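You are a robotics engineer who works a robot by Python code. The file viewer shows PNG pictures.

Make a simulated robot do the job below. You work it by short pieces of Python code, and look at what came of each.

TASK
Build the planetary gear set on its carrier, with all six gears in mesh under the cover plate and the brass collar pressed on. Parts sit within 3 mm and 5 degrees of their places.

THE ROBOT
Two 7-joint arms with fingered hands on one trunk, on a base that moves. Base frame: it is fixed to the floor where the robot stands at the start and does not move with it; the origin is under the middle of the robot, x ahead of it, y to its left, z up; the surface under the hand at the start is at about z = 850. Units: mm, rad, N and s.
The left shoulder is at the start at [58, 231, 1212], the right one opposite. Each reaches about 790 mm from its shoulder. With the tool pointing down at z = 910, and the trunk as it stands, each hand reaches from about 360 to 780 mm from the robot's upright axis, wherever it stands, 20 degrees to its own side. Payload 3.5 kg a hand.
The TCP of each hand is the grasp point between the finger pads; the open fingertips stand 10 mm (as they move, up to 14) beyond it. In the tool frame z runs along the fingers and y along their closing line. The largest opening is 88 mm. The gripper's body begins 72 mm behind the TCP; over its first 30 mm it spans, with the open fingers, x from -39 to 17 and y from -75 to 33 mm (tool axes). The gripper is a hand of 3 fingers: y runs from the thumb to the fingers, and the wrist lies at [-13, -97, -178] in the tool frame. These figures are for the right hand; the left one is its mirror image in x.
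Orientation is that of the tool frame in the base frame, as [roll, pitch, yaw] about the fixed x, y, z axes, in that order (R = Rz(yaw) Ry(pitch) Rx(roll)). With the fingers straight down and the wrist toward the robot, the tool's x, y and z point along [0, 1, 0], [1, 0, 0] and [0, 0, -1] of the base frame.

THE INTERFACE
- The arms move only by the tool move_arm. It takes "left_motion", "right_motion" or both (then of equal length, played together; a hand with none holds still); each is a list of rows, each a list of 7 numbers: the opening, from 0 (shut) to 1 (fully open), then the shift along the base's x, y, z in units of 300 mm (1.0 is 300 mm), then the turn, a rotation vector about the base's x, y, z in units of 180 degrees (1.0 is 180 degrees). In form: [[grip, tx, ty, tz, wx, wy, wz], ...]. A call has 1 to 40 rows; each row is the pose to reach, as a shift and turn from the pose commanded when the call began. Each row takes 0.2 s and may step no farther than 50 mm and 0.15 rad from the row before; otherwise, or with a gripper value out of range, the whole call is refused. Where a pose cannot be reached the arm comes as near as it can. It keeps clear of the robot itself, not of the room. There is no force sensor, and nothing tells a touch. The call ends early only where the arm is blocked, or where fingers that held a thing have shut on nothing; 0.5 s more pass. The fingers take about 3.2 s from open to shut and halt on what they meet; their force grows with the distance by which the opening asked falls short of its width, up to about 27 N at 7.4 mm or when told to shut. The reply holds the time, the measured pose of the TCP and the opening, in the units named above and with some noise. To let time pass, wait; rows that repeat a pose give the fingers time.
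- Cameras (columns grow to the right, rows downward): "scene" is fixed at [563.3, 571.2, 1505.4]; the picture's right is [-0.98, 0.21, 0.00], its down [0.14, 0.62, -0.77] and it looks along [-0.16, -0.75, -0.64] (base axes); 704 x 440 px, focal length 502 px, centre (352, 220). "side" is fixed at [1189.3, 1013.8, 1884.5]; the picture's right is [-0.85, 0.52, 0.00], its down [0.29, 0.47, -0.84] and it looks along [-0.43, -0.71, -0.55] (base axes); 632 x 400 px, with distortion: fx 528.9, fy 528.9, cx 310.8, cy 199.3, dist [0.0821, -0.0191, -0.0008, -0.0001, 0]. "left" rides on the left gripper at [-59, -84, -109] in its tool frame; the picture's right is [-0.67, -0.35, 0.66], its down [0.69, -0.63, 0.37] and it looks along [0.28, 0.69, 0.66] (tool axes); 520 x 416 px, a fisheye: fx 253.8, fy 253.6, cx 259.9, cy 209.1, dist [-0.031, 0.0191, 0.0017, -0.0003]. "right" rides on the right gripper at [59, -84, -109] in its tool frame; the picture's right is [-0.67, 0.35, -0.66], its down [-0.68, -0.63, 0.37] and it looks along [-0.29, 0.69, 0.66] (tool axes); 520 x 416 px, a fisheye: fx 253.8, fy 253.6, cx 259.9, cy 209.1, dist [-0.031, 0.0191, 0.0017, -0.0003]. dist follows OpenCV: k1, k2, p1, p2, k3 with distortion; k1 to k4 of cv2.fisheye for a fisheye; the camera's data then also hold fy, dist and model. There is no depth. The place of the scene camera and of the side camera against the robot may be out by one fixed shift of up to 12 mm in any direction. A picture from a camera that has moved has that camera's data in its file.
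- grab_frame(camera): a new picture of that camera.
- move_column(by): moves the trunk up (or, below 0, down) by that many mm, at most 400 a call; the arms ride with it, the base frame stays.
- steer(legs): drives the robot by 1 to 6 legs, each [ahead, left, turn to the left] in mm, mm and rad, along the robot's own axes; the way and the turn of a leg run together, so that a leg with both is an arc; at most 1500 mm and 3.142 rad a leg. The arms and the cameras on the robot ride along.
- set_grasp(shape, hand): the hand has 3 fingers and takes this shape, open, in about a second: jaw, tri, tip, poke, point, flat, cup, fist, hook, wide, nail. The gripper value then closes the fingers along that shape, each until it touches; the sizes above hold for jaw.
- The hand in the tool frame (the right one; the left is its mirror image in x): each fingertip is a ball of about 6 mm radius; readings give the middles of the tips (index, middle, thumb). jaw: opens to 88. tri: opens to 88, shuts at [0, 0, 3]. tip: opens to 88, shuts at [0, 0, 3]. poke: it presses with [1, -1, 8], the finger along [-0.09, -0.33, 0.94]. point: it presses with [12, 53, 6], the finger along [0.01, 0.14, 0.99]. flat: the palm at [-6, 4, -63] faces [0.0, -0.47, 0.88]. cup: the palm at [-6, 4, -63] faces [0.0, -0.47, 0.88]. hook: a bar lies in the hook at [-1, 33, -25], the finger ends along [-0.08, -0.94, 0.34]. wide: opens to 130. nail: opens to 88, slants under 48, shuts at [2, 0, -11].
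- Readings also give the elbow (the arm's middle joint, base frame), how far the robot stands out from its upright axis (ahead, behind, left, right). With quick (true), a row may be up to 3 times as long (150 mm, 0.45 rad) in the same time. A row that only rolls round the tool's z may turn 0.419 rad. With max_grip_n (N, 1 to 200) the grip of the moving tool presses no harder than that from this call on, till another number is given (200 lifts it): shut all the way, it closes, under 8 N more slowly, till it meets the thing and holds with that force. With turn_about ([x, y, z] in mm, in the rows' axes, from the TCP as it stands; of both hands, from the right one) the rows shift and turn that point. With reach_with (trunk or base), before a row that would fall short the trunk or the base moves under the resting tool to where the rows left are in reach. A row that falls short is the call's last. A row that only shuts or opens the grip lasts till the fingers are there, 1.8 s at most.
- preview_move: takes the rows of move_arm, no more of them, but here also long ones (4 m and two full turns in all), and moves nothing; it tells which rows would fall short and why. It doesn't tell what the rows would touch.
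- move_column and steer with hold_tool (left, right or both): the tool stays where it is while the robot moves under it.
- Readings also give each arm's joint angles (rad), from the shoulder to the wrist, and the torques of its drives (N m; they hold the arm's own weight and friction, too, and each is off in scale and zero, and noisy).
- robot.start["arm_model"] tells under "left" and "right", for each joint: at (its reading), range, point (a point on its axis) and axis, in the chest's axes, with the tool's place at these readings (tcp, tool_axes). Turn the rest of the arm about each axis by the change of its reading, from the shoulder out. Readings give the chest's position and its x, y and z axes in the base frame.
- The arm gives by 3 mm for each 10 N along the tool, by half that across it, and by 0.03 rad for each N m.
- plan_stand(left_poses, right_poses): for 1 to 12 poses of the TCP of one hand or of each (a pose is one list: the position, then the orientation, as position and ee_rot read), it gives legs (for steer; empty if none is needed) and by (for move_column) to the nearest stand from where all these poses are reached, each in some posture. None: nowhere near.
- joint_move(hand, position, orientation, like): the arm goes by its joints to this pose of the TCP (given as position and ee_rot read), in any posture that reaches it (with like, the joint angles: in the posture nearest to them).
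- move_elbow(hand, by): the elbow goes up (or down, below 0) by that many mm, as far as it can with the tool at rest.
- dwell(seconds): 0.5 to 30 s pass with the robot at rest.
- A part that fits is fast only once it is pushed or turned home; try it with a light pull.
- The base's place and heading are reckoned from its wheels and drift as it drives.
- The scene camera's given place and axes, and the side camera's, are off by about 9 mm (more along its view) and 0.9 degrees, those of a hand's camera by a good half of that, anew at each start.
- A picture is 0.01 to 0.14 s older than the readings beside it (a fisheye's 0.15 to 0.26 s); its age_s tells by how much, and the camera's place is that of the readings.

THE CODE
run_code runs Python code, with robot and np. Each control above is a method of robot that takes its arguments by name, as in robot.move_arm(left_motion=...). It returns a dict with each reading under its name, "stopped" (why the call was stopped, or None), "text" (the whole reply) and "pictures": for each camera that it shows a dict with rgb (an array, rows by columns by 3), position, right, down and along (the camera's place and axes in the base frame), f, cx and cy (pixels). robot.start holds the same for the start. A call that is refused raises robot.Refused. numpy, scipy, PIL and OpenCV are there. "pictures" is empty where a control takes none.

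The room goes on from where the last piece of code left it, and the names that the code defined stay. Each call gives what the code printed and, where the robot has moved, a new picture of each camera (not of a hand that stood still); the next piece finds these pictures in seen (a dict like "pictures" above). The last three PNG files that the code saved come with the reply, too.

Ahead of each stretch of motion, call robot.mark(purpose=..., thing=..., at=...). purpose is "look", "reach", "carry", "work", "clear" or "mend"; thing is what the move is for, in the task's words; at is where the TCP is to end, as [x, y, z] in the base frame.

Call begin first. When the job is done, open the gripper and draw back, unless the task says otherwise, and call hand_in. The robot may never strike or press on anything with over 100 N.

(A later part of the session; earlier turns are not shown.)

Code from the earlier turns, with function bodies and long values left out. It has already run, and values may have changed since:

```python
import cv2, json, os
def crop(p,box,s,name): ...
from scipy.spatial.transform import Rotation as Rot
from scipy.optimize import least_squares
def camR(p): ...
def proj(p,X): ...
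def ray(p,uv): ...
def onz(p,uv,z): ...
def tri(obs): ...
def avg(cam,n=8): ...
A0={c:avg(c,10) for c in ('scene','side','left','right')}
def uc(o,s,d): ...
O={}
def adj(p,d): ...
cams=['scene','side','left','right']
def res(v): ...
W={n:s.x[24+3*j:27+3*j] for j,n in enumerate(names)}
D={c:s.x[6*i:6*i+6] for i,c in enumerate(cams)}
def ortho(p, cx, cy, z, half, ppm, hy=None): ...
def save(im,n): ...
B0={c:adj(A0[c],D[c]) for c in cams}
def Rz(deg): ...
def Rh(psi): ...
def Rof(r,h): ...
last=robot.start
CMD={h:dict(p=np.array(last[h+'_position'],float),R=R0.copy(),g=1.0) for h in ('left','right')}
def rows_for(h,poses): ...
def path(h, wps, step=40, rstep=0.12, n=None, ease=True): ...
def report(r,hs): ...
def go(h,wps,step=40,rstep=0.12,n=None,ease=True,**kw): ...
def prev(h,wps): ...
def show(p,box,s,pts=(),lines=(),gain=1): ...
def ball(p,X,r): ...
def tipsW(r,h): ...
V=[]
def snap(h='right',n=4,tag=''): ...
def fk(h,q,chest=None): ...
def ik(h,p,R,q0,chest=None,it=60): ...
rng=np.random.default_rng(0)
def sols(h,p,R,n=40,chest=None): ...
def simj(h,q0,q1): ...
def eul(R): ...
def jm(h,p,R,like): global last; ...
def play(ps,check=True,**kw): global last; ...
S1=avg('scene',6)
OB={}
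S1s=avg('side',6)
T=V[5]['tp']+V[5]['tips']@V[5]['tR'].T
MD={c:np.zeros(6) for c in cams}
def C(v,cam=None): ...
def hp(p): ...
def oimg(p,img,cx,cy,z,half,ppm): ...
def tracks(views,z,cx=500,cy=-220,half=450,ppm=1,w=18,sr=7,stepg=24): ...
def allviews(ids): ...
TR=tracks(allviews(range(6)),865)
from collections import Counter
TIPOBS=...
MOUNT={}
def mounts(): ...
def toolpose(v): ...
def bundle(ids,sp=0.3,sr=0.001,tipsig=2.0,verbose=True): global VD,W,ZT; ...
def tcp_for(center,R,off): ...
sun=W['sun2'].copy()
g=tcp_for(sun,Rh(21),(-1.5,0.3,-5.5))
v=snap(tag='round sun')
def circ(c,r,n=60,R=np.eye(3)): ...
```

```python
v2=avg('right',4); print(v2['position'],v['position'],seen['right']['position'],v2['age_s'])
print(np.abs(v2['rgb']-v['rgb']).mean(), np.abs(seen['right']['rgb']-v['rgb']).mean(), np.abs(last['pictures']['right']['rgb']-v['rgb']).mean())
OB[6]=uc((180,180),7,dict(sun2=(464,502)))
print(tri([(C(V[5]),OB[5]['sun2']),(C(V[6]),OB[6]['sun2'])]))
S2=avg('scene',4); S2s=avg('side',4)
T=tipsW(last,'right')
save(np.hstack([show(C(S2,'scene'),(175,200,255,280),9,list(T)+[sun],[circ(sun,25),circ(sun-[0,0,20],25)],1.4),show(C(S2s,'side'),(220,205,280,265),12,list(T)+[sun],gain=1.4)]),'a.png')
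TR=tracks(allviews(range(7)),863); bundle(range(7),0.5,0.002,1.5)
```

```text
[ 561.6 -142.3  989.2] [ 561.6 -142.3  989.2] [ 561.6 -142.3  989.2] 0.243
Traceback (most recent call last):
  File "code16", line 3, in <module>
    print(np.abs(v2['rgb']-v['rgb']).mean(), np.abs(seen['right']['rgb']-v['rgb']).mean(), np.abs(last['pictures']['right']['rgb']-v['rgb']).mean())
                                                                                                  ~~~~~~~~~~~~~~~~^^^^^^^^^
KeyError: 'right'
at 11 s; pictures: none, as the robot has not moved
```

```python
print(np.abs(v2['rgb']-v['rgb']).mean(), np.abs(seen['right']['rgb']-v['rgb']).mean())
OB[6]=uc((180,180),7,dict(sun2=(464,502)))
print(tri([(C(V[5]),OB[5]['sun2']),(C(V[6]),OB[6]['sun2'])]))
S2=avg('scene',4); S2s=avg('side',4)
T=tipsW(last,'right')
save(np.hstack([show(C(S2,'scene'),(175,200,255,280),9,list(T)+[sun],[circ(sun,25),circ(sun-[0,0,20],25)],1.4),show(C(S2s,'side'),(220,205,280,265),12,list(T)+[sun],gain=1.4)]),'a.png')
TR=tracks(allviews(range(7)),863); bundle(range(7),0.5,0.002,1.5)
save(show(C(v2,'right'),(180,180,320,340),7,[sun],[circ(W['sun2'],25),circ(W['sun2'],7.5),circ(W['sun2']-[0,0,20],25)],1.5),'b.png')
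```

```text
0.68090713 2.950126
(array([ 660.912, -165.403,  880.119]), [array([-2.3,  1.3]), array([ 3.1, -1.8])])
cost 98.98235428356469 ZT 863.112418911747 2.1843421334789035 pin r 37.38521896655409 ang -24.416173994890155
[[ -7.916   5.321 -16.411  12.304  10.8    -3.371]
 [  3.378   0.993  -2.5    -1.386  14.68    0.025]
 [  4.77   -7.269  -1.637  -2.027  -3.696   2.6  ]
 [  4.186   1.925   4.047  -5.518  -8.146   9.791]]
sd right [0.79  0.762 2.723 1.96  1.587 1.929]
[[ 0.037  0.237 -0.282  0.98  -1.148 -0.964]
 [ 0.071 -0.078 -0.04  -0.215 -0.355  0.267]
 [-0.116  0.526  0.901 -0.068 -0.274  0.153]
 [-0.28  -0.167  0.36  -5.616 -6.131 -1.824]
 [-0.253  0.186  0.431 -1.776  1.304  0.466]
 [ 0.08  -0.133 -0.284  0.467  1.771  2.623]
 [ 4.357 -2.211 -5.562  3.109  0.112  0.602]]
{0: [np.float64(0.13), np.float64(0.03)], 1: [np.float64(0.23), np.float64(0.04)], 2: [np.float64(0.18), np.float64(0.03)], 3: [np.float64(0.2), np.float64(0.07)], 4: [np.float64(0.21), np.float64(0.04)], 5: [np.float64(0.16), np.float64(0.04)], 6: [np.float64(0.14), np.float64(0.09)], 'scene': [np.float64(0.16), np.float64(0.03)], 'side': [np.float64(0.25)], ('tip', 9): array([0.5, 0.3]), ('tip', 10): array([-0.2,  0.1])}
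{'sun': [634.0, -218.7, 883.5], 'col': [653.6, -379.6, 875.9], 'c': [444.6, -210.3, 948.5], 'yp': [460.1, -176.2, 927.0], 'xp': [478.7, -225.7, 927.0], 'xm': [410.6, -194.8, 927.0], 'ym': [429.2, -244.3, 927.0], 'hub': [380.3, -457.1, 882.8], 'h2': [388.8, -420.8, 868.9], 'h1': [417.3, -465.8, 869.0], 'h4': [370.3, -493.9, 869.8], 'h3': [344.3, -449.3, 869.4], 'pA': [476.0, -564.0, 883.5], 'pD': [285.2, -408.1, 883.6], 'pB': [294.0, -570.3, 883.5], 'pC': [220.8, -547.6, 883.6], 'sun2': [661.4, -165.6, 883.5], 'ring': [570.1, 130.4, 883.6]}
at 11 s; pictures: a.png, b.png
```

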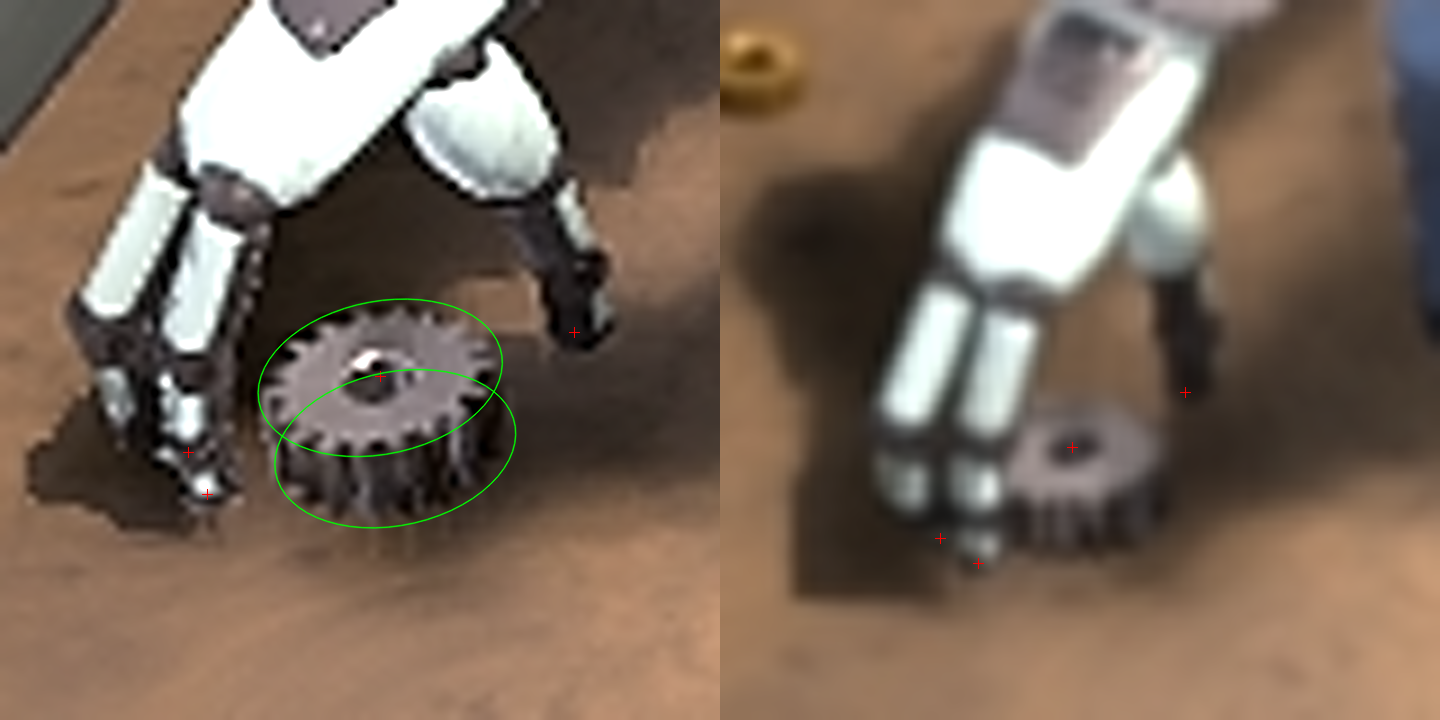

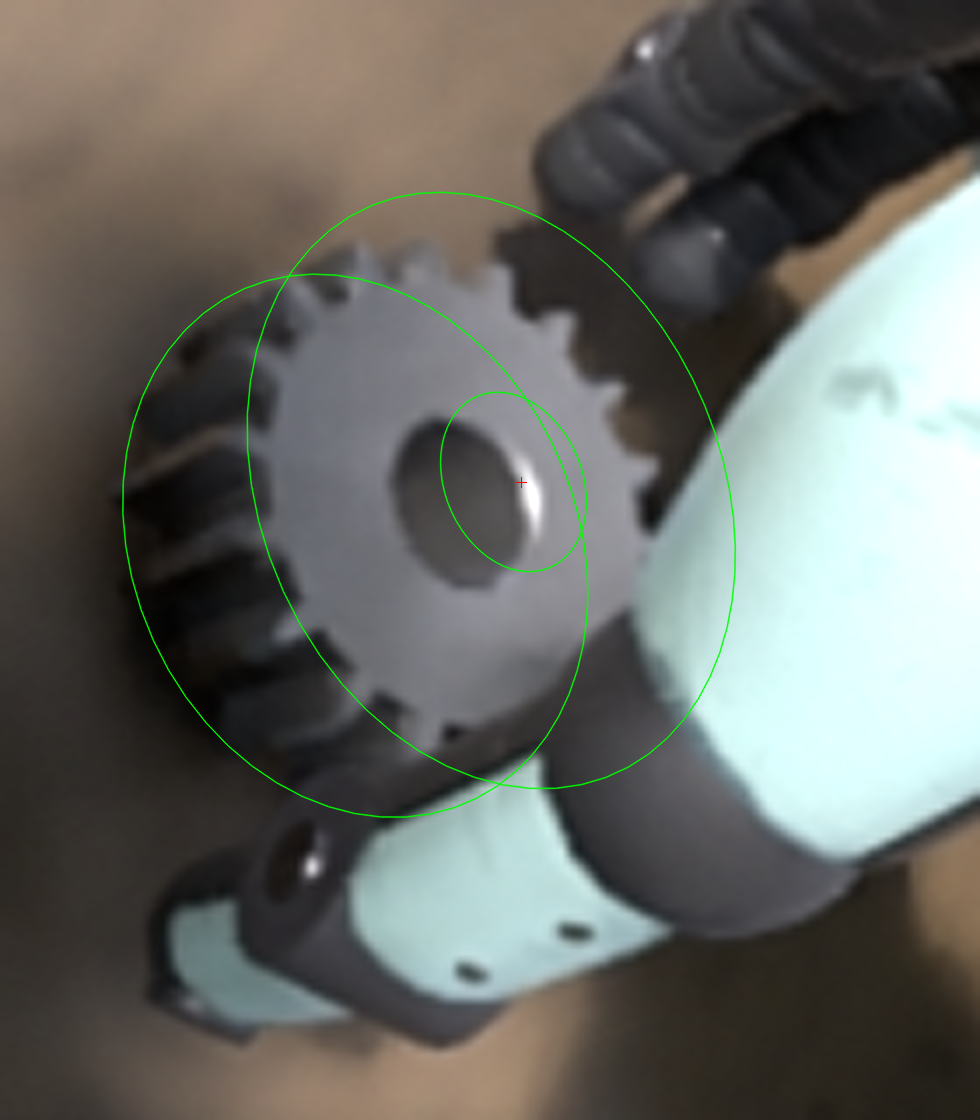

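```python
def grip(h,g,n=1,**kw): return play({h:[(CMD[h]['p'],CMD[h]['R'],g)]*n},check=False,**kw)
def wait(s=0.5):
    global last
    last=robot.dwell(seconds=s); return last
robot.mark(purpose='reach',thing='sun gear',at=list(CMD['right']['p']))
grip('right',0.0,max_grip_n=16); v=snap(tag='sun gripped')
sun=W['sun2']
save(show(C(v),(180,180,320,340),7,[sun],[circ(sun,25),circ(sun,7.5),circ(sun-[0,0,20],25)],1.5),'a.png')
```

```text
right t 13.1 cmd [ 659.7 -164.4  879.4] err [ 0.  -0.8  0.1] rerr deg [ 0.02  0.11 -0.02] w 39.3 tips [[5.3, 25.0, 3.0], [-9.0, 25.1, 2.7], [-1.0, -27.2, 2.5]] tq [14.26, 5.42, 4.67, 2.75, 0.06, 0.45, 0.06] stopped None
  q [1.044, 0.576, -0.71, 1.112, 1.187, -1.169, 0.52] elbow [312.6, -336.1, 1057.7]
view 7 sun gripped cam in tool [  57.14  -83.8  -109.61] [0. 0. 0.]
at 13 s; pictures: scene, right, side, a.png
```

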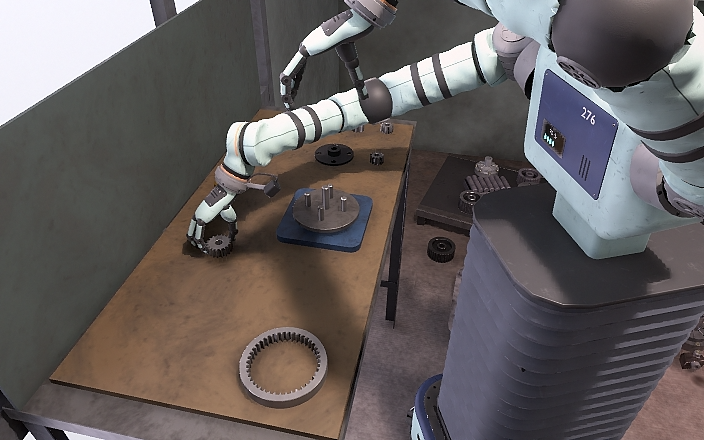

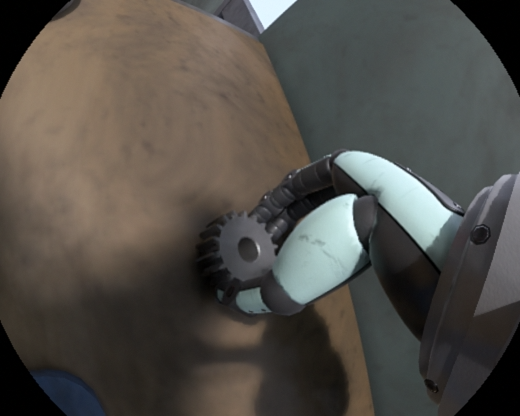

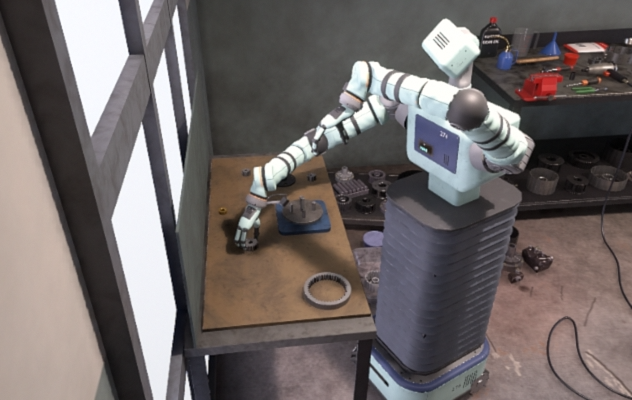

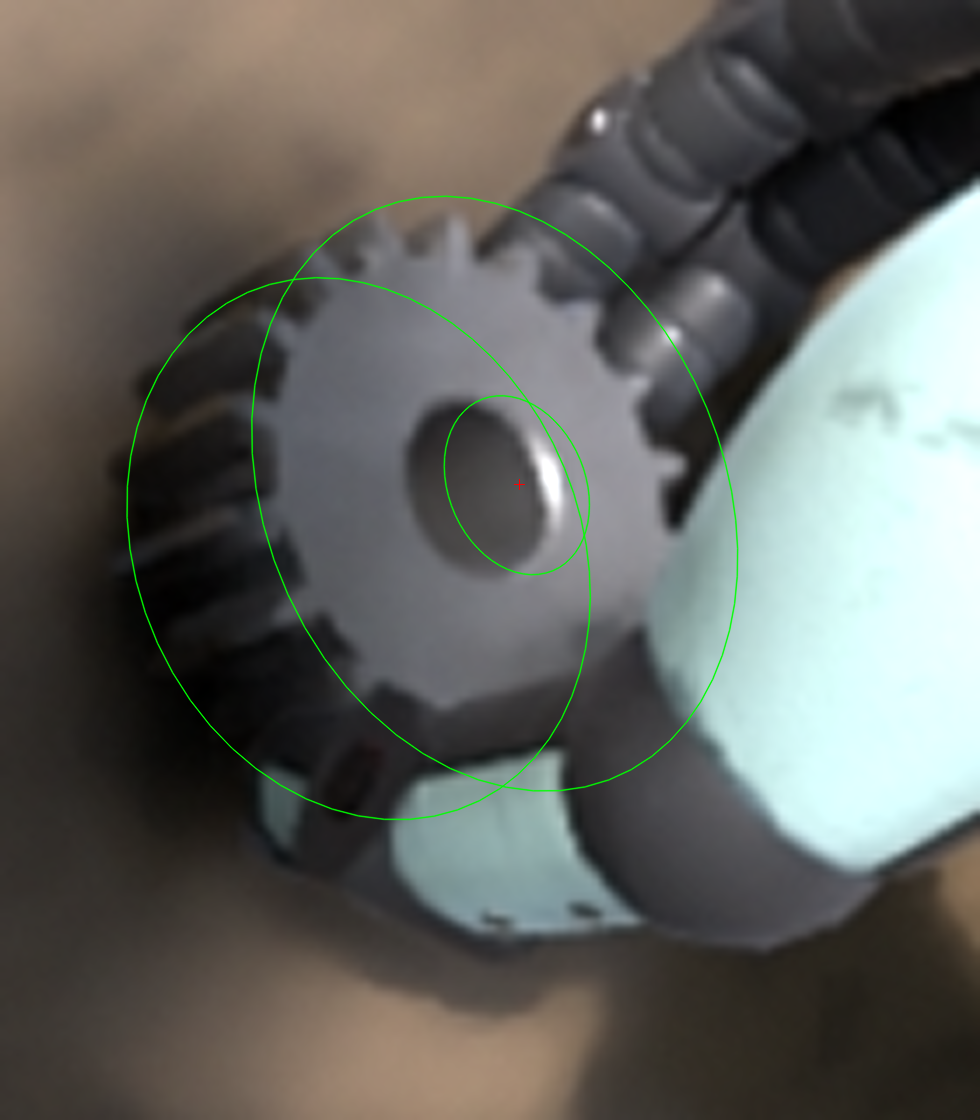

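```python
LAG={2:np.array([120,132,-156.]),3:np.array([105,75,-55.]),4:np.array([-50,150,0.]),5:np.array([81,36,-75.]),6:np.array([0,0.5,-10.])}
EXTRA=[]
def bundle(ids,sp=0.5,sr=0.002,tipsig=1.5,verbose=True):
    global W,ZT,VD
    mounts()
    obs={i:dict(OB.get(i,{})) for i in ids}; obs['scene']=dict(O['scene']); obs['side']=dict(O['side'])
    base={i:V[i] for i in ids}; base['scene']=A0['scene']; base['side']=A0['side']
    camof={k:(k if isinstance(k,str) else V[k]['hand']) for k in base}
    nm=[n for n,c in Counter(n for k in obs for n in obs[k]).items() if c>1]
    Xn=np.array([tri([(C(base[k],camof[k]),obs[k][n]) for k in obs if n in obs[k]])[0] for n in nm])
    ni={k:[j for j,n in enumerate(nm) if n in obs[k]] for k in obs}; nuv={k:np.array([obs[k][nm[j]] for j in ni[k]]) for k in obs}
    ti={k:[j for j,(X,t) in enumerate(TR) if k in t] for k in obs}; tuv={k:np.array([TR[j][1][k] for j in ti[k]]) for k in obs}
    nv=len(ids); ids=list(ids); WP=[]
    for i in ids:
        if i in LAG: d=camR(V[i]).T@LAG[i]; d/=np.linalg.norm(d); WP.append((np.eye(3)-np.outer(d,d))/(2*sp)+np.outer(d,d)/5)
        else: WP.append(np.eye(3)/sp)
    WP=np.array(WP); SR=np.array([sr*(2 if i in LAG else 1) for i in ids])[:,None]
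    def unpack(x): return x[:24].reshape(4,6),x[24:24+6*nv].reshape(nv,6),x[24+6*nv],x[25+6*nv:].reshape(-1,3)
    rob=lambda e:np.sign(e)*np.sqrt(2*(np.sqrt(1+e*e)-1))
    def f(x,info=False):
        M,E,zt,X=unpack(x); r=[]; q={}
        for i,c in enumerate(cams):
            a,b=(10,0.01) if i<2 else (3.5,0.006); r+=[M[i,:3]/a,M[i,3:]/b]
        r+=[np.einsum('nij,nj->ni',WP,E[:,:3]).ravel(),(E[:,3:]/SR).ravel()]
        S=np.zeros((len(TR),3)); Wt=np.zeros(len(TR))+1e-12; inf={}
        for k in base:
            q[k]=adj(base[k],M[cams.index(camof[k])]+(0 if isinstance(k,str) else E[ids.index(k)]))
            if ni[k]: e=(proj(q[k],X[ni[k]])-nuv[k]); r.append(rob(e.ravel()/0.3)); inf[k]=[float(e.std().round(2))]
            if ti[k]:
                Y=onz(q[k],tuv[k],zt); w=(q[k]['f']/np.linalg.norm(Y-q[k]['position'],axis=1))**2; S[ti[k]]+=Y*w[:,None]; Wt[ti[k]]+=w
        S/=Wt[:,None]
        for k in base:
            if ti[k]: e=proj(q[k],S[ti[k]])-tuv[k]; r.append(rob(e.ravel()/0.25)); inf.setdefault(k,[]).append((len(e),float(np.median(np.abs(e)).round(2))))
        z=np.array([X[nm.index(n),2] for n in nm if n[:2] in ('pA','pB','pC','pD','su','ri')]); r.append((z-z.mean())/0.3)
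        Pn=np.array([X[nm.index(n)] for n in ('xp','yp','xm','ym')]); r.append((Pn[:,2]-Pn[:,2].mean())/0.05); c=X[nm.index('c')]
        U=np.array([Rz(-90*i)@(Pn[i]-c) for i in range(4)])[:,:2]; r.append((U-U.mean(0)).ravel()/0.05)
        for h,i,t,uv in TIPOBS:
            P,Q=toolpose(V[i]); e=proj(adj(V[i],M[cams.index(h)]),P+Q@t)[0]-uv; r.append(e/tipsig); inf[('tip',len(inf))]=e.round(1)
        if info: return inf,U.mean(0)
        return np.concatenate(r)
    x0=np.r_[np.concatenate([MD[c] for c in cams]),np.zeros(6*nv),862,Xn.ravel()]
    s=least_squares(f,x0,x_scale='jac',max_nfev=25)
    M,E,ZT,X=unpack(s.x); sd=np.sqrt(np.diag(np.linalg.pinv(s.jac.T@s.jac,rcond=1e-15)))
    for i,c in enumerate(cams): MD[c]=M[i].copy()
    W=dict(zip(nm,X)); VD=dict(zip(ids,E))
    inf,U=f(s.x,True)
    print('cost',s.cost,'ZT',ZT,sd[24+6*nv],'pin r',np.linalg.norm(U),'ang',np.degrees(np.arctan2(U[1],U[0]))); print(M*[1,1,1,1e3,1e3,1e3]); print('sd right',sd[18:24]*[1,1,1,1e3,1e3,1e3])
    if verbose:
        for i,e in zip(ids,E): print(i,(camR(V[i])@e[:3]).round(2),(camR(V[i])@e[3:]*1e3).round(1),inf.get(i))
        print({k:v for k,v in inf.items() if k not in ids}); print({n:W[n].round(1).tolist() for n in W})
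TR=tracks(allviews(range(8)),861,sr=9); bundle(range(8))
save(np.hstack([ortho(C(V[i]),661,-165,879,32,7)*1.4 for i in (5,6,7)]),'a.png')
```

```text
cost 128.3132773908888 ZT 863.7234430921982 1.7799058579013003 pin r 37.39504166669013 ang -24.354763067368925
[[ -6.206   5.148 -17.571  12.226  10.16   -4.225]
 [  6.313   0.701  -3.311  -1.361  13.679  -0.286]
 [  3.991  -6.411  -2.546  -2.998  -3.917   2.002]
 [  3.956   1.917   2.67   -4.409  -8.806   9.002]]
sd right [0.723 0.707 2.218 1.582 1.318 1.607]
0 [-0.14 -0.09 -0.13] [0.4 0.1 1.3] [0.13, (168, 0.03)]
1 [ 0.02 -0.16  0.03] [ 0.5 -0.   0.2] [0.23, (151, 0.05)]
2 [ 0.6  -0.14 -1.11] [ 0.2 -0.1 -0.5] [0.18, (148, 0.03)]
3 [ 0.48  0.92 -0.45] [-2.3  8.2 -0.8] [0.19, (75, 0.04)]
4 [ 0.35  0.49 -0.78] [-1.2 -0.6 -2.4] [0.21, (133, 0.03)]
5 [0.1  0.96 0.25] [ 1.1 -2.  -2.6] [0.1, (67, 0.05)]
6 [-0.53  0.7   7.61] [ 1.2 -0.   1.3] [0.09, (40, 0.1)]
7 [ 0.17 -0.27  0.24] [ 1.1 -0.3 -0.4] [(49, 0.06)]
{'scene': [0.16, (219, 0.03)], 'side': [0.26], ('tip', 10): array([0.8, 0.4]), ('tip', 11): array([0. , 0.1])}
{'sun': [633.1, -217.6, 884.1], 'col': [653.0, -378.5, 876.5], 'c': [443.8, -209.4, 949.1], 'yp': [459.2, -175.3, 927.6], 'xp': [477.8, -224.8, 927.6], 'xm': [409.7, -194.0, 927.6], 'ym': [428.3, -243.5, 927.6], 'hub': [379.7, -456.2, 883.4], 'h2': [388.2, -419.9, 869.5], 'h1': [416.7, -464.9, 869.6], 'h4': [369.7, -493.1, 870.5], 'h3': [343.6, -448.5, 870.0], 'pA': [475.5, -563.1, 884.2], 'pD': [284.5, -407.4, 884.3], 'pB': [293.5, -569.5, 884.2], 'pC': [220.3, -546.9, 884.3], 'sun2': [660.6, -164.5, 884.2], 'ring': [569.0, 131.5, 884.2]}
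at 13 s; pictures: a.png
```

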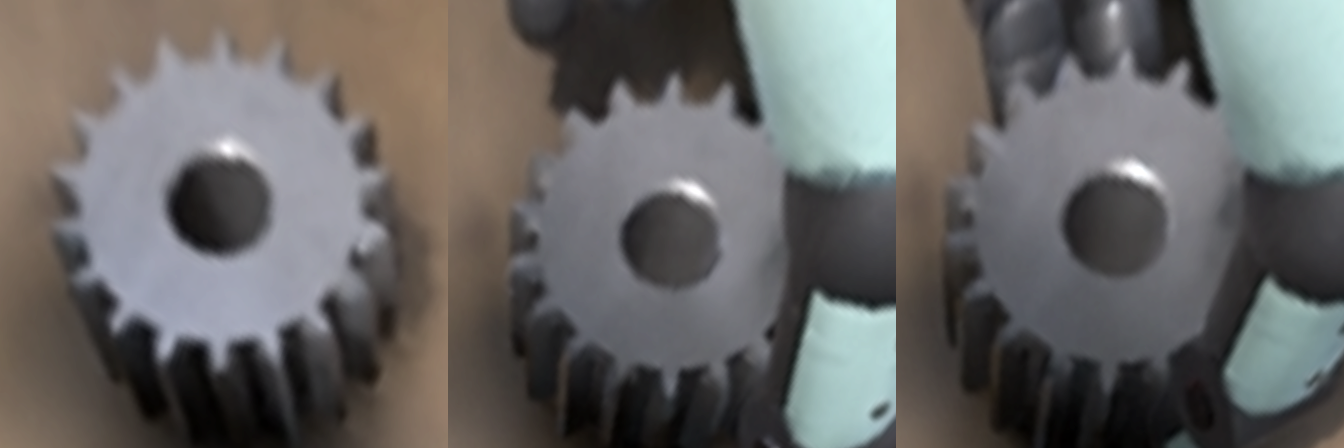

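```python
def CV(i): return adj(V[i],MD[V[i]['hand']]+VD.get(i,np.zeros(6)))
X=onz(CV(7),uc((180,180),7,dict(a=(484,486)))['a'],884.2)[0]
off=CMD['right']['R'].T@(X-CMD['right']['p']); print(X,off)
c=W['c']; t=tcp_for([c[0],c[1],c[2]+20+8],Rh(21),off); print(t)
p=CMD['right']['p']
robot.mark(purpose='carry',thing='sun gear',at=[t[0],t[1],913])
go('right',[(p+[0,0,25],21,0),(p+[-50,-10,90],21,0),(t+[50,10,16],21,0),(t,21,0)],step=32); wait(); v=snap(tag='sun over pin')
save(show(C(v),(60,140,330,400),4.5,[],[circ([c[0],c[1],897],67)]+[circ(W[n],4) for n in ('xp','xm','yp','ym')],1.3),'a.png')
```

```text
[ 657.408 -163.932  884.2  ] [ 1.236 -1.961 -4.761]
[ 446.048 -209.866  972.308]
right t 15.7 cmd [ 446.  -209.9  972.3] err [ 1.1 -2.   1.1] rerr deg [ 0.16 -0.1   0.1 ] w 37.8 tips [[5.3, 25.0, 3.0], [-10.1, 24.6, 2.7], [0.2, -26.4, 1.3]] tq [9.42, 7.52, 5.95, 1.07, -0.3, 0.3, 0.04] stopped None
  q [0.689, 1.143, -0.541, 2.244, 1.386, -1.548, 1.166] elbow [198.7, -490.3, 1094.6]
view 8 sun over pin cam in tool [  58.53  -82.46 -108.92] [0. 0. 0.]
at 16 s; pictures: scene, right, side, a.png
```

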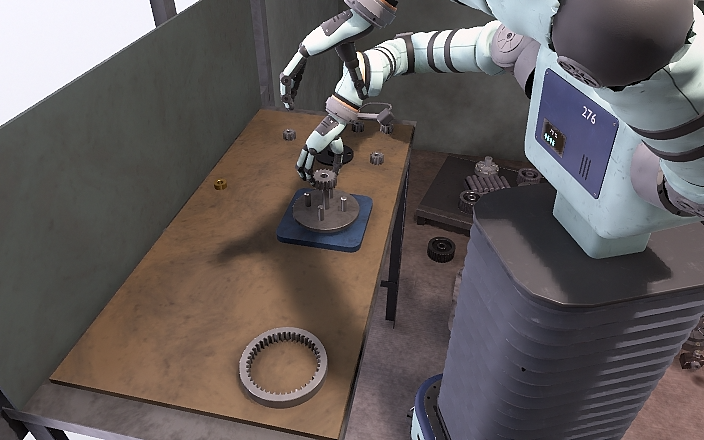

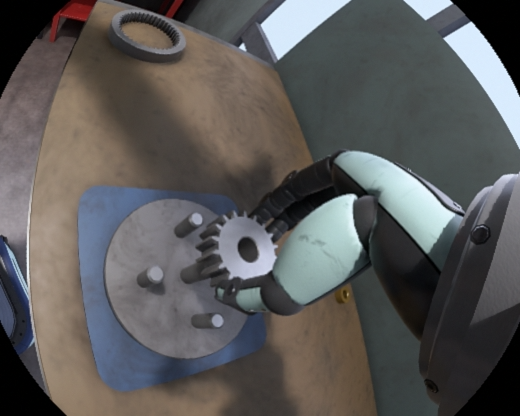

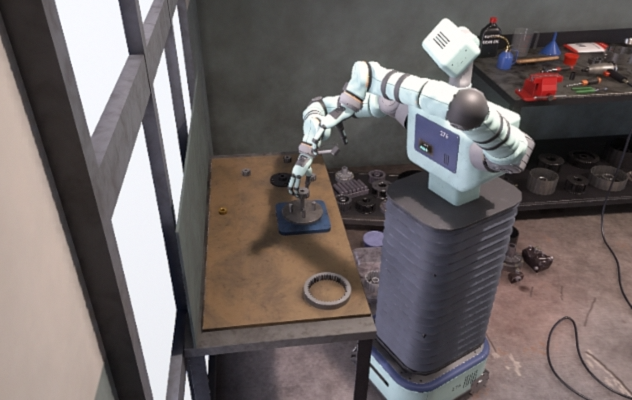

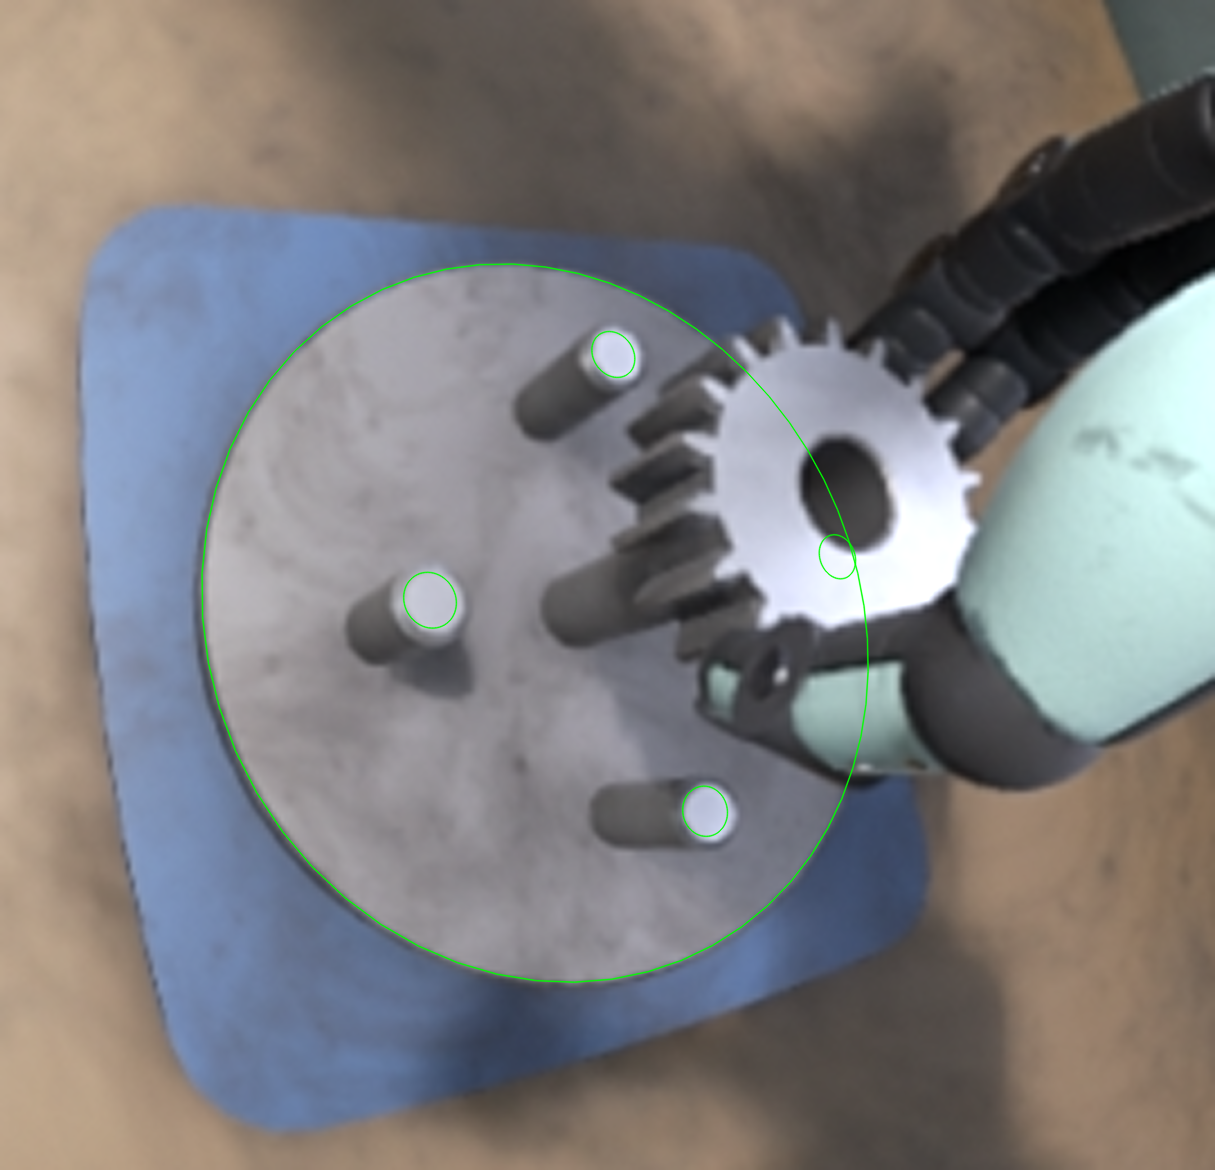

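```python
from scipy.ndimage import map_coordinates, gaussian_filter
from scipy.optimize import minimize
def outline(N,rr,rt,wb,wt,rb=None):
    # points, outward normals of the top face
    P=[];Nn=[]
    ab=wb/rr
    for k in range(N):
        R=Rz(360*k/N)
        for sgn in (1,-1):
            a=np.array([rr*np.cos(ab),sgn*rr*np.sin(ab),0]); b=np.array([rt,sgn*wt,0]); d=(b-a)/np.linalg.norm(b-a); n=np.array([-d[1],d[0],0])*sgn*np.sign(rt-rr)
            for s in (.2,.45,.7): P.append(R@(a+(b-a)*s)); Nn.append(R@n)
        for s in (.22,.41,.59,.78):
            a=ab+(2*np.pi/N-2*ab)*s; u=np.array([np.cos(a),np.sin(a),0]); P.append(R@u*rr); Nn.append(R@u*np.sign(rt-rr))
    if rb:
        m=int(2*np.pi*rb/1.2)
        for a in np.arange(m)*2*np.pi/m: u=np.array([np.cos(a),np.sin(a),0]); P.append(u*rb); Nn.append(-u*np.sign(rt-rr))
    return np.array(P),np.array(Nn)
def prep(p,s=0.5):
    im=np.sqrt(np.maximum(p['rgb'].astype(np.float32),0)); L=im.mean(2,keepdims=True); im=L+2.0*(im-L)
    return cv2.resize(cv2.GaussianBlur(im,(0,0),s),None,fx=4,fy=4,interpolation=cv2.INTER_CUBIC)
def samp(I,uv):
    q=(uv+.5)*4-.5; return np.stack([map_coordinates(I[...,i],[q[:,1],q[:,0]],order=1,mode='nearest') for i in range(3)],1)
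def poseR(x): return Rot.from_rotvec(np.radians([x[3],x[4],0])).as_matrix()@Rz(x[5])
def escore(p,I,P,Nn,x,vis=None,h=0.7):
    R=poseR(x); X=P@R.T+x[:3]; uv=proj(p,X); tg=proj(p,X+0.1*np.cross(Nn,[0,0,1])@R.T)-uv; tg/=np.linalg.norm(tg,axis=1)[:,None]; n=np.c_[-tg[:,1],tg[:,0]]
    g=np.linalg.norm(samp(I,uv+h*n)-samp(I,uv-h*n),axis=1); s=np.sqrt(g+0.15)
    return s.mean() if vis is None else s[vis].mean()
def polymask(poly):
    m=np.zeros((440,704),np.uint8)
    for q in poly: cv2.fillPoly(m,[np.array(q,np.int32)],1)
    return m
def visible(p,P,x,mask):
    if mask is None: return np.ones(len(P),bool)
    uv=np.round(proj(p,P@poseR(x).T+x[:3])).astype(int); return mask[np.clip(uv[:,1],0,415),np.clip(uv[:,0],0,519)]==0
def fitgear(p,G,x0,free=(0,1,2,3,4,5),mask=None,search=0,tries=4,phase=True):
    P,Nn=outline(*G); x=np.array(x0,float); I=prep(p,0.5); I2=prep(p,1.0); free=list(free)
    if search or phase:
        best=(-1,x); vis=visible(p,P,x,mask); rg=np.arange(-search,search+.01,0.8) if search else [0]
        for dx in rg:
            for dy in rg:
                for a in (np.arange(10)/10*360/G[0] if phase else [0]):
                    y=x+[dx,dy,0,0,0,a]; s=escore(p,I2,P,Nn,y,vis,1.0)
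                    if s>best[0]: best=(s,y)
        x=best[1]
    vis=visible(p,P,x,mask); d=x[:3]-p['position']; d/=-d[2]
    B=np.eye(6); B[:3,2]=-d*2; B[3,3]=B[4,4]=B[5,5]=57/G[1]; B=B[:,free]
    res=[]
    for t in range(tries):
        u0=rng.normal(0,0.25,len(free))*(t>0)
        r=minimize(lambda u:-escore(p,I,P,Nn,x+B@u,vis),u0,method='Nelder-Mead',options=dict(initial_simplex=np.vstack([u0,u0+0.4*np.eye(len(free))]),xatol=.005,fatol=1e-6,maxfev=1200))
        res.append((r.fun,x+B@r.x))
    res.sort(key=lambda a:a[0]); x=res[0][1]; x[5]%=360/G[0]
    return x,round(-res[0][0],3)
def gearline(G,x,dz=0):
    N,rr,rt,wb,wt=G[:5]; L=[]
    for k in range(N+1):
        for q in ([rr*np.cos(wb/rr),-wb],[rt,-wt],[rt,wt],[rr*np.cos(wb/rr),wb]): L.append(Rz(360*k/N)@[q[0],q[1],dz])
    return [np.array(L)@poseR(x).T+x[:3]]+([circ(x[:3]+poseR(x)@[0,0,dz],G[5],90,R=poseR(x))] if len(G)>5 and G[5] else [])
def fitshape(items,G):
    Is=[prep(p) for p,x,m in items]; vs=None
    def f(u):
        g=(G[0],)+tuple(np.array(G[1:5])+u[:4]); P,Nn=outline(*g,G[5]); k=G[0]*10; P[k:]*=(G[5]+u[4])/G[5]
        return -sum(escore(p,I,P,Nn,x,visible(p,outline(*G)[0],x,m)) for (p,x,m),I in zip(items,Is))+0.05*u[1]**2
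    r=minimize(f,np.zeros(5),method='Nelder-Mead',options=dict(initial_simplex=np.vstack([np.zeros(5),.3*np.eye(5)]),xatol=.01,maxfev=300))
    return (G[0],)+tuple(float(a) for a in np.round(np.array(G[1:])+r.x,2))
GS=(18,20.3,24,1.3,0.3,7.2)
thumb=polymask([[(214,283),(240,274),(258,273),(270,268),(274,252),(290,228),(330,200),(400,330),(230,330)]])
x5,s=fitgear(CV(5),GS,np.r_[W['sun2'],0,0,0],(0,1,5),search=1); print(x5,s)
x6,s=fitgear(CV(6),GS,x5,(0,1,5),thumb,search=1); print(x6,s)
GS=fitshape([(CV(5),x5,None),(CV(6),x6,thumb)],GS); print(GS)
for i in (5,6): print(i,fitgear(CV(i),GS,x5,mask=thumb,phase=False))
x7,s=fitgear(CV(7),GS,np.r_[X,0,0,0],mask=thumb,search=1); print(7,x7,s)
OB[8]=uc((60,140),4.5,dict(yp=(615,354),xm=(433,600),ym=(708,812)))
TR=tracks(allviews(range(9)),863.7); bundle(range(9))
P8,Q8=toolpose(V[8]); x8,s=fitgear(CV(8),GS,np.r_[P8+Q8@off,0,0,0],mask=thumb,search=1.6); print(8,x8,s)
save(np.hstack([show(CV(5),(160,150,250,240),7,[],gearline(GS,x5),1.4),show(CV(8),(195,200,285,290),7,[],gearline(GS,x8)+gearline(GS,x8,-20)[:1],1.2)]),'a.png')
S2=avg('scene',4); c=W['c']
save(show(C(S2,'scene'),(290,160,365,235),12,[],gearline(GS,x8)+[np.array([[c[0],c[1],897],c])],1.3),'b.png')
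```

```text
[ 660.648 -164.591  884.174    0.       0.      19.164] 1.722
[ 660.619 -164.453  884.174    0.       0.      18.992] 1.493
(18, 19.64, 23.84, 2.16, 0.45, 7.03)
5 (array([ 661.486, -164.336,  883.   ,    0.437,   -0.443,   19.183]), np.float64(1.889))
6 (array([ 660.535, -164.347,  884.338,   -0.172,    0.074,   19.362]), np.float64(1.607))
7 [ 657.277 -163.9    884.013    1.125    0.069   17.461] 1.583
cost 122.27439949669106 ZT 863.8885279119303 1.6563303298409142 pin r 37.363505773599584 ang -24.39897241376136
[[ -6.443   4.99  -17.431  12.142  10.406  -4.076]
 [  5.781   0.298  -3.034  -1.502  14.019  -0.388]
 [  4.09   -6.503  -2.575  -2.917  -4.088   2.328]
 [  3.827   1.804   2.526  -4.507  -8.095   9.569]]
sd right [0.708 0.696 2.017 1.434 1.19  1.447]
0 [ 0.01 -0.11 -0.13] [0.5 0.8 1.7] [0.12, (158, 0.03)]
1 [ 0.02 -0.16  0.03] [ 0.6 -0.   0.2] [0.24, (125, 0.05)]
2 [ 0.69 -0.19 -1.13] [0.2 0.4 0. ] [0.2, (132, 0.03)]
3 [ 0.59  0.85 -0.3 ] [-2.5  9.1 -0.4] [0.19, (64, 0.04)]
4 [ 0.48  0.49 -0.78] [-1.4 -0.1 -2. ] [0.22, (121, 0.03)]
5 [0.1  0.88 0.27] [ 0.9 -1.8 -2.2] [0.11, (54, 0.04)]
6 [-0.39  0.21  7.69] [2.8 1.  3. ] [0.1, (15, 0.08)]
7 [ 0.2  -0.29  0.25] [ 0.8 -0.  -0.2] [(43, 0.05)]
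8 [-0.31  0.21 -0.04] [ 0.4 -1.8 -1.4] [0.18, (82, 0.04)]
{'scene': [0.17, (196, 0.03)], 'side': [0.27], ('tip', 11): array([0.9, 0.6]), ('tip', 12): array([0.1, 0.3])}
{'sun': [633.0, -217.6, 884.3], 'col': [652.8, -378.4, 876.7], 'c': [443.7, -209.4, 949.3], 'yp': [459.2, -175.3, 928.0], 'xp': [477.8, -224.8, 928.0], 'xm': [409.7, -193.9, 928.0], 'ym': [428.3, -243.4, 928.0], 'hub': [379.7, -456.0, 883.5], 'h2': [388.1, -419.8, 869.6], 'h1': [416.6, -464.7, 869.7], 'h4': [369.6, -492.9, 870.6], 'h3': [343.6, -448.3, 870.2], 'pA': [475.3, -562.9, 884.4], 'pD': [284.5, -407.2, 884.4], 'pB': [293.4, -569.2, 884.3], 'pC': [220.2, -546.7, 884.4], 'sun2': [660.4, -164.5, 884.3], 'ring': [569.0, 131.4, 884.4]}
8 [ 444.52  -208.443  977.429   -0.808    0.05    15.932] 2.169
at 16 s; pictures: a.png, b.png
```

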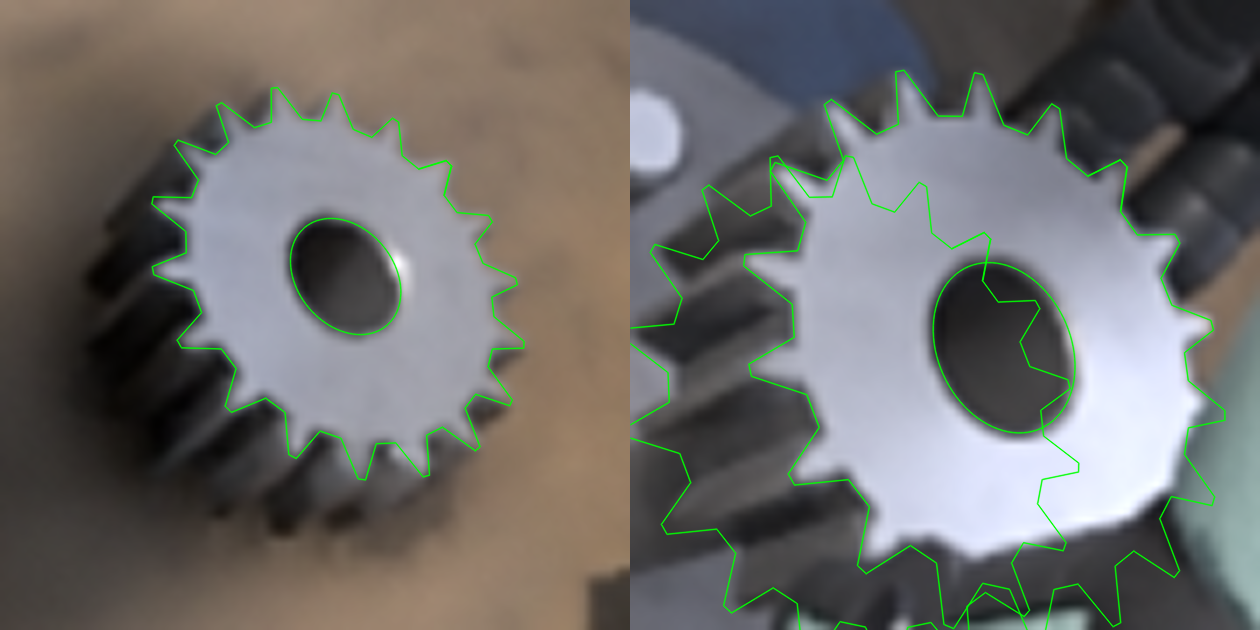

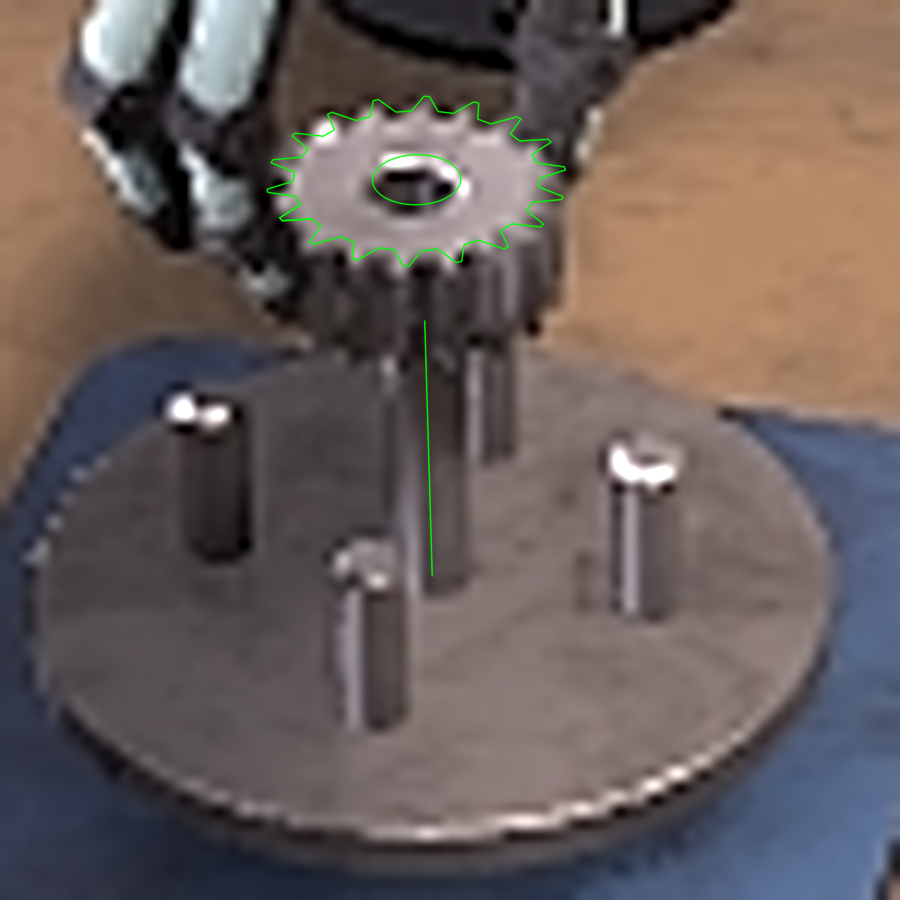

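```python
def localize(i,verbose=True):
    # refine view i against the table texture of stored, refined views
    v=V[i]; refs={k:CV(k) for k in REF}; refs['scene']=C(A0['scene'],'scene'); VD[i]=np.zeros(6)
    T=tracks({**refs,i:CV(i)},ZT); Xs=[];uv=[]
    for X,t in T:
        if i not in t: continue
        ks=[k for k in t if k!=i]; Y=np.array([onz(refs[k],t[k],ZT)[0] for k in ks]); w=np.array([(refs[k]['f']/np.linalg.norm(X-refs[k]['position']))**2 for k in ks])
        Xs.append(w@Y/w.sum()); uv.append(t[i])
    for n,u in OB.get(i,{}).items():
        if n in W: Xs+= [W[n]]*3; uv+=[u]*3
    Xs=np.array(Xs); uv=np.array(uv)
    if len(Xs)<5: print('few tracks'); return CV(i)
    rob=lambda e:np.sign(e)*np.sqrt(2*(np.sqrt(1+e*e)-1))
    s=least_squares(lambda e:np.r_[rob((proj(adj(v,MD[v['hand']]+e),Xs)-uv).ravel()/0.15),e[:3]/(5 if i in LAG else 0.7),e[3:]/0.003],np.zeros(6),x_scale=[1,1,1,.003,.003,.003])
    VD[i]=s.x
    if verbose: print('loc',i,len(Xs),(camR(v)@s.x[:3]).round(2),(camR(v)@s.x[3:]*1e3).round(1),'med px',np.median(np.abs(proj(CV(i),Xs)-uv)).round(2))
    return CV(i)
REF=[0,2,4,8]
def look(h='right',tag='',settle=True):
    if settle: wait()
    snap(h,tag=tag); i=len(V)-1; p=localize(i); P,Q=truetool(i)
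    print('  tool-cmd',(P-CMD[h]['p']).round(2),np.degrees(Rot.from_matrix(Q@CMD[h]['R'].T).as_rotvec()).round(2)); return i,p
def truetool(i): return toolpose(adj(V[i],VD.get(i,np.zeros(6))))
robot.mark(purpose='carry',thing='sun gear',at=[445.2,-210.6,913])
go('right',[(CMD['right']['p']+[-0.8,-0.7,-5],21,0),(CMD['right']['p']+[-0.8,-0.7,-14],21,0)],step=5)
i,p=look(tag='sun on tip')
x9,s=fitgear(p,GS,x8+[-.8,-.7,-14,0,0,0],mask=thumb,search=1.6); print(x9,s)
def intool(i,x): P,Q=truetool(i); return Q.T@(x[:3]-P)
print(intool(8,x8),intool(i,x9))
save(show(p,(130,180,300,350),6,[],gearline(GS,x9),1.2),'a.png')
```

```text
right t 17.5 cmd [ 445.2 -210.6  958.3] err [ 0.7 -0.6 -0.6] rerr deg [ 0.18  0.17 -0.02] w 37.6 tips [[4.9, 23.9, 3.4], [-10.1, 24.6, 2.7], [-0.5, -27.8, 1.9]] tq [9.4, 7.48, 6.07, 1.22, -0.37, 0.41, 0.05] stopped None
  q [0.658, 1.127, -0.553, 2.238, 1.339, -1.524, 1.15] elbow [196.3, -487.5, 1083.0]
view 9 sun on tip cam in tool [  58.5   -83.76 -109.87] [0. 0. 0.]
loc 9 122 [ 0.89 -0.19  0.37] [ 0.5 -0.4 -1.6] med px 0.04
  tool-cmd [ 0.83 -0.7   0.37] [ 0.17  0.05 -0.02]
[ 443.343 -208.873  962.257   -0.812   -0.46    16.22 ] 2.135
[ 3.702 -1.772 -4.539] [ 3.221 -1.699 -3.568]
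at 18 s; pictures: scene, right, side, a.png
```

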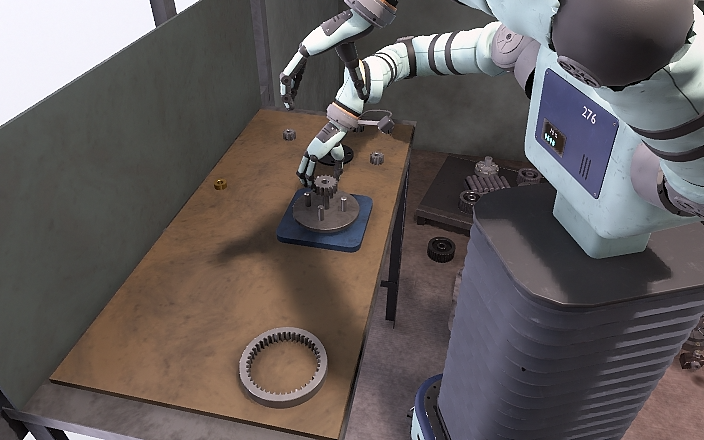

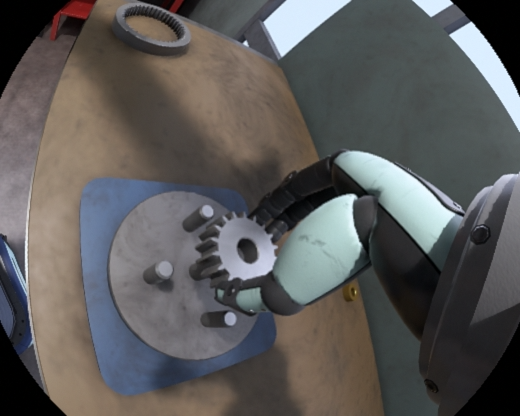

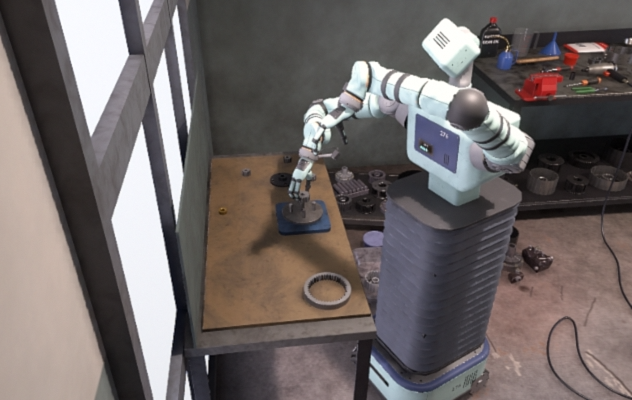

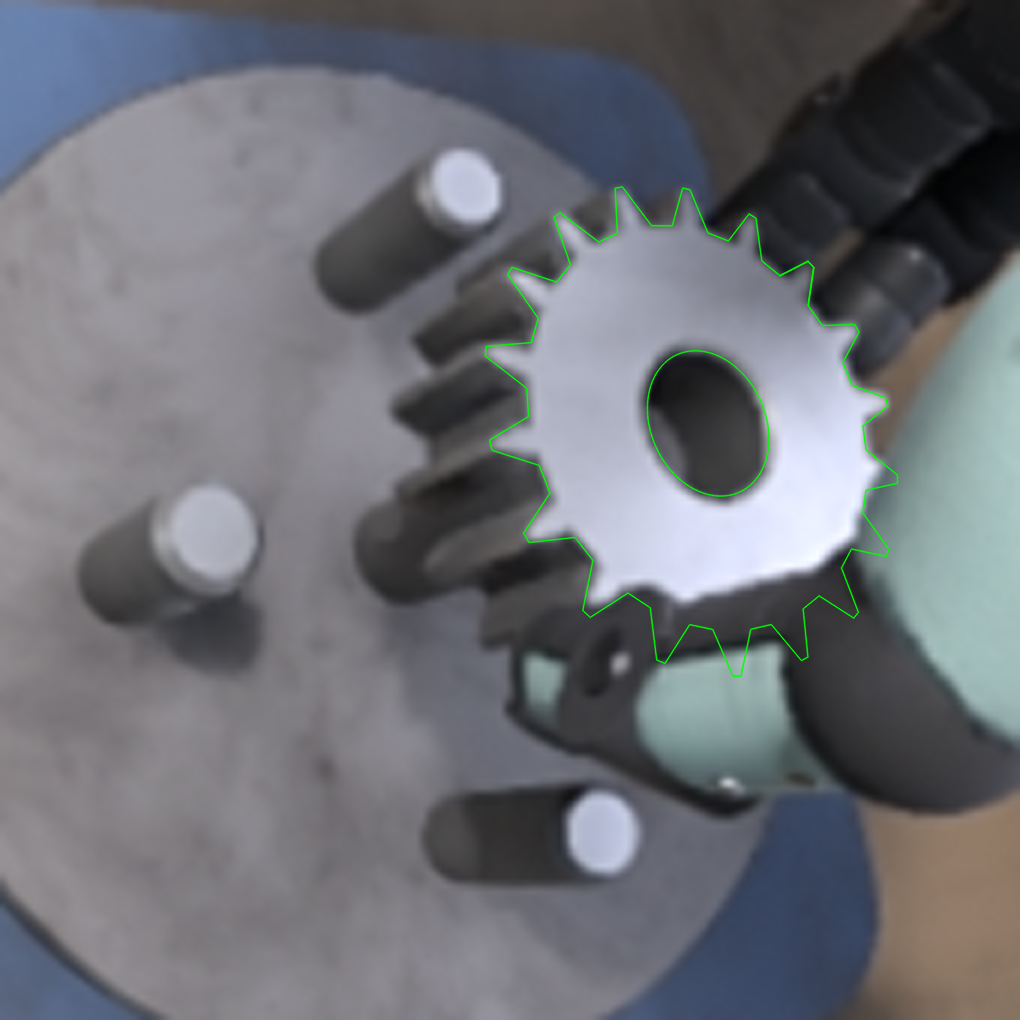

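```python
def about(h,center,deg,dp=(0,0,0),base=None):
    b=base or CMD[h]; c=np.array([center[0],center[1],0]); return c+Rz(deg)@(b['p']-c)+np.array(dp,float), Rz(deg)@b['R']
p1,R1=about('right',c,7,(0.1,-0.2,-45.3))
robot.mark(purpose='carry',thing='sun gear',at=list(p1))
go('right',[(p1,R1,0)],step=9)
i,p=look(tag='sun seated')
x10,s=fitgear(p,GS,np.r_[c[:2],917,0,0,0],mask=thumb,search=1.6); print(x10,s,intool(i,x10))
save(show(p,(130,150,330,370),5,[],gearline(GS,x10),1.2),'a.png')
```

```text
right t 19.6 cmd [ 445.5 -210.6  913. ] err [ 0.6 -0.4  1. ] rerr deg [-0.22  0.18  0.14] w 37.5 tips [[4.9, 23.9, 3.4], [-10.1, 24.6, 2.7], [-0.5, -27.8, 1.9]] tq [8.86, 8.16, 5.63, 2.05, -0.22, 0.41, 0.03] stopped None
  q [0.555, 1.072, -0.56, 2.164, 1.258, -1.377, 0.895] elbow [181.2, -484.5, 1059.8]
view 10 sun seated cam in tool [  57.32  -83.03 -109.22] [0. 0. 0.]
loc 10 90 [ 0.31 -0.09  0.27] [ 0.9 -1.5  0.5] med px 0.05
  tool-cmd [ 1.08 -0.68  1.16] [-0.07  0.04  0.03]
[ 440.903 -209.725  921.023   -0.968    2.377    2.484] 1.504 [ 4.005 -4.289 -6.853]
at 20 s; pictures: scene, right, side, a.png
```

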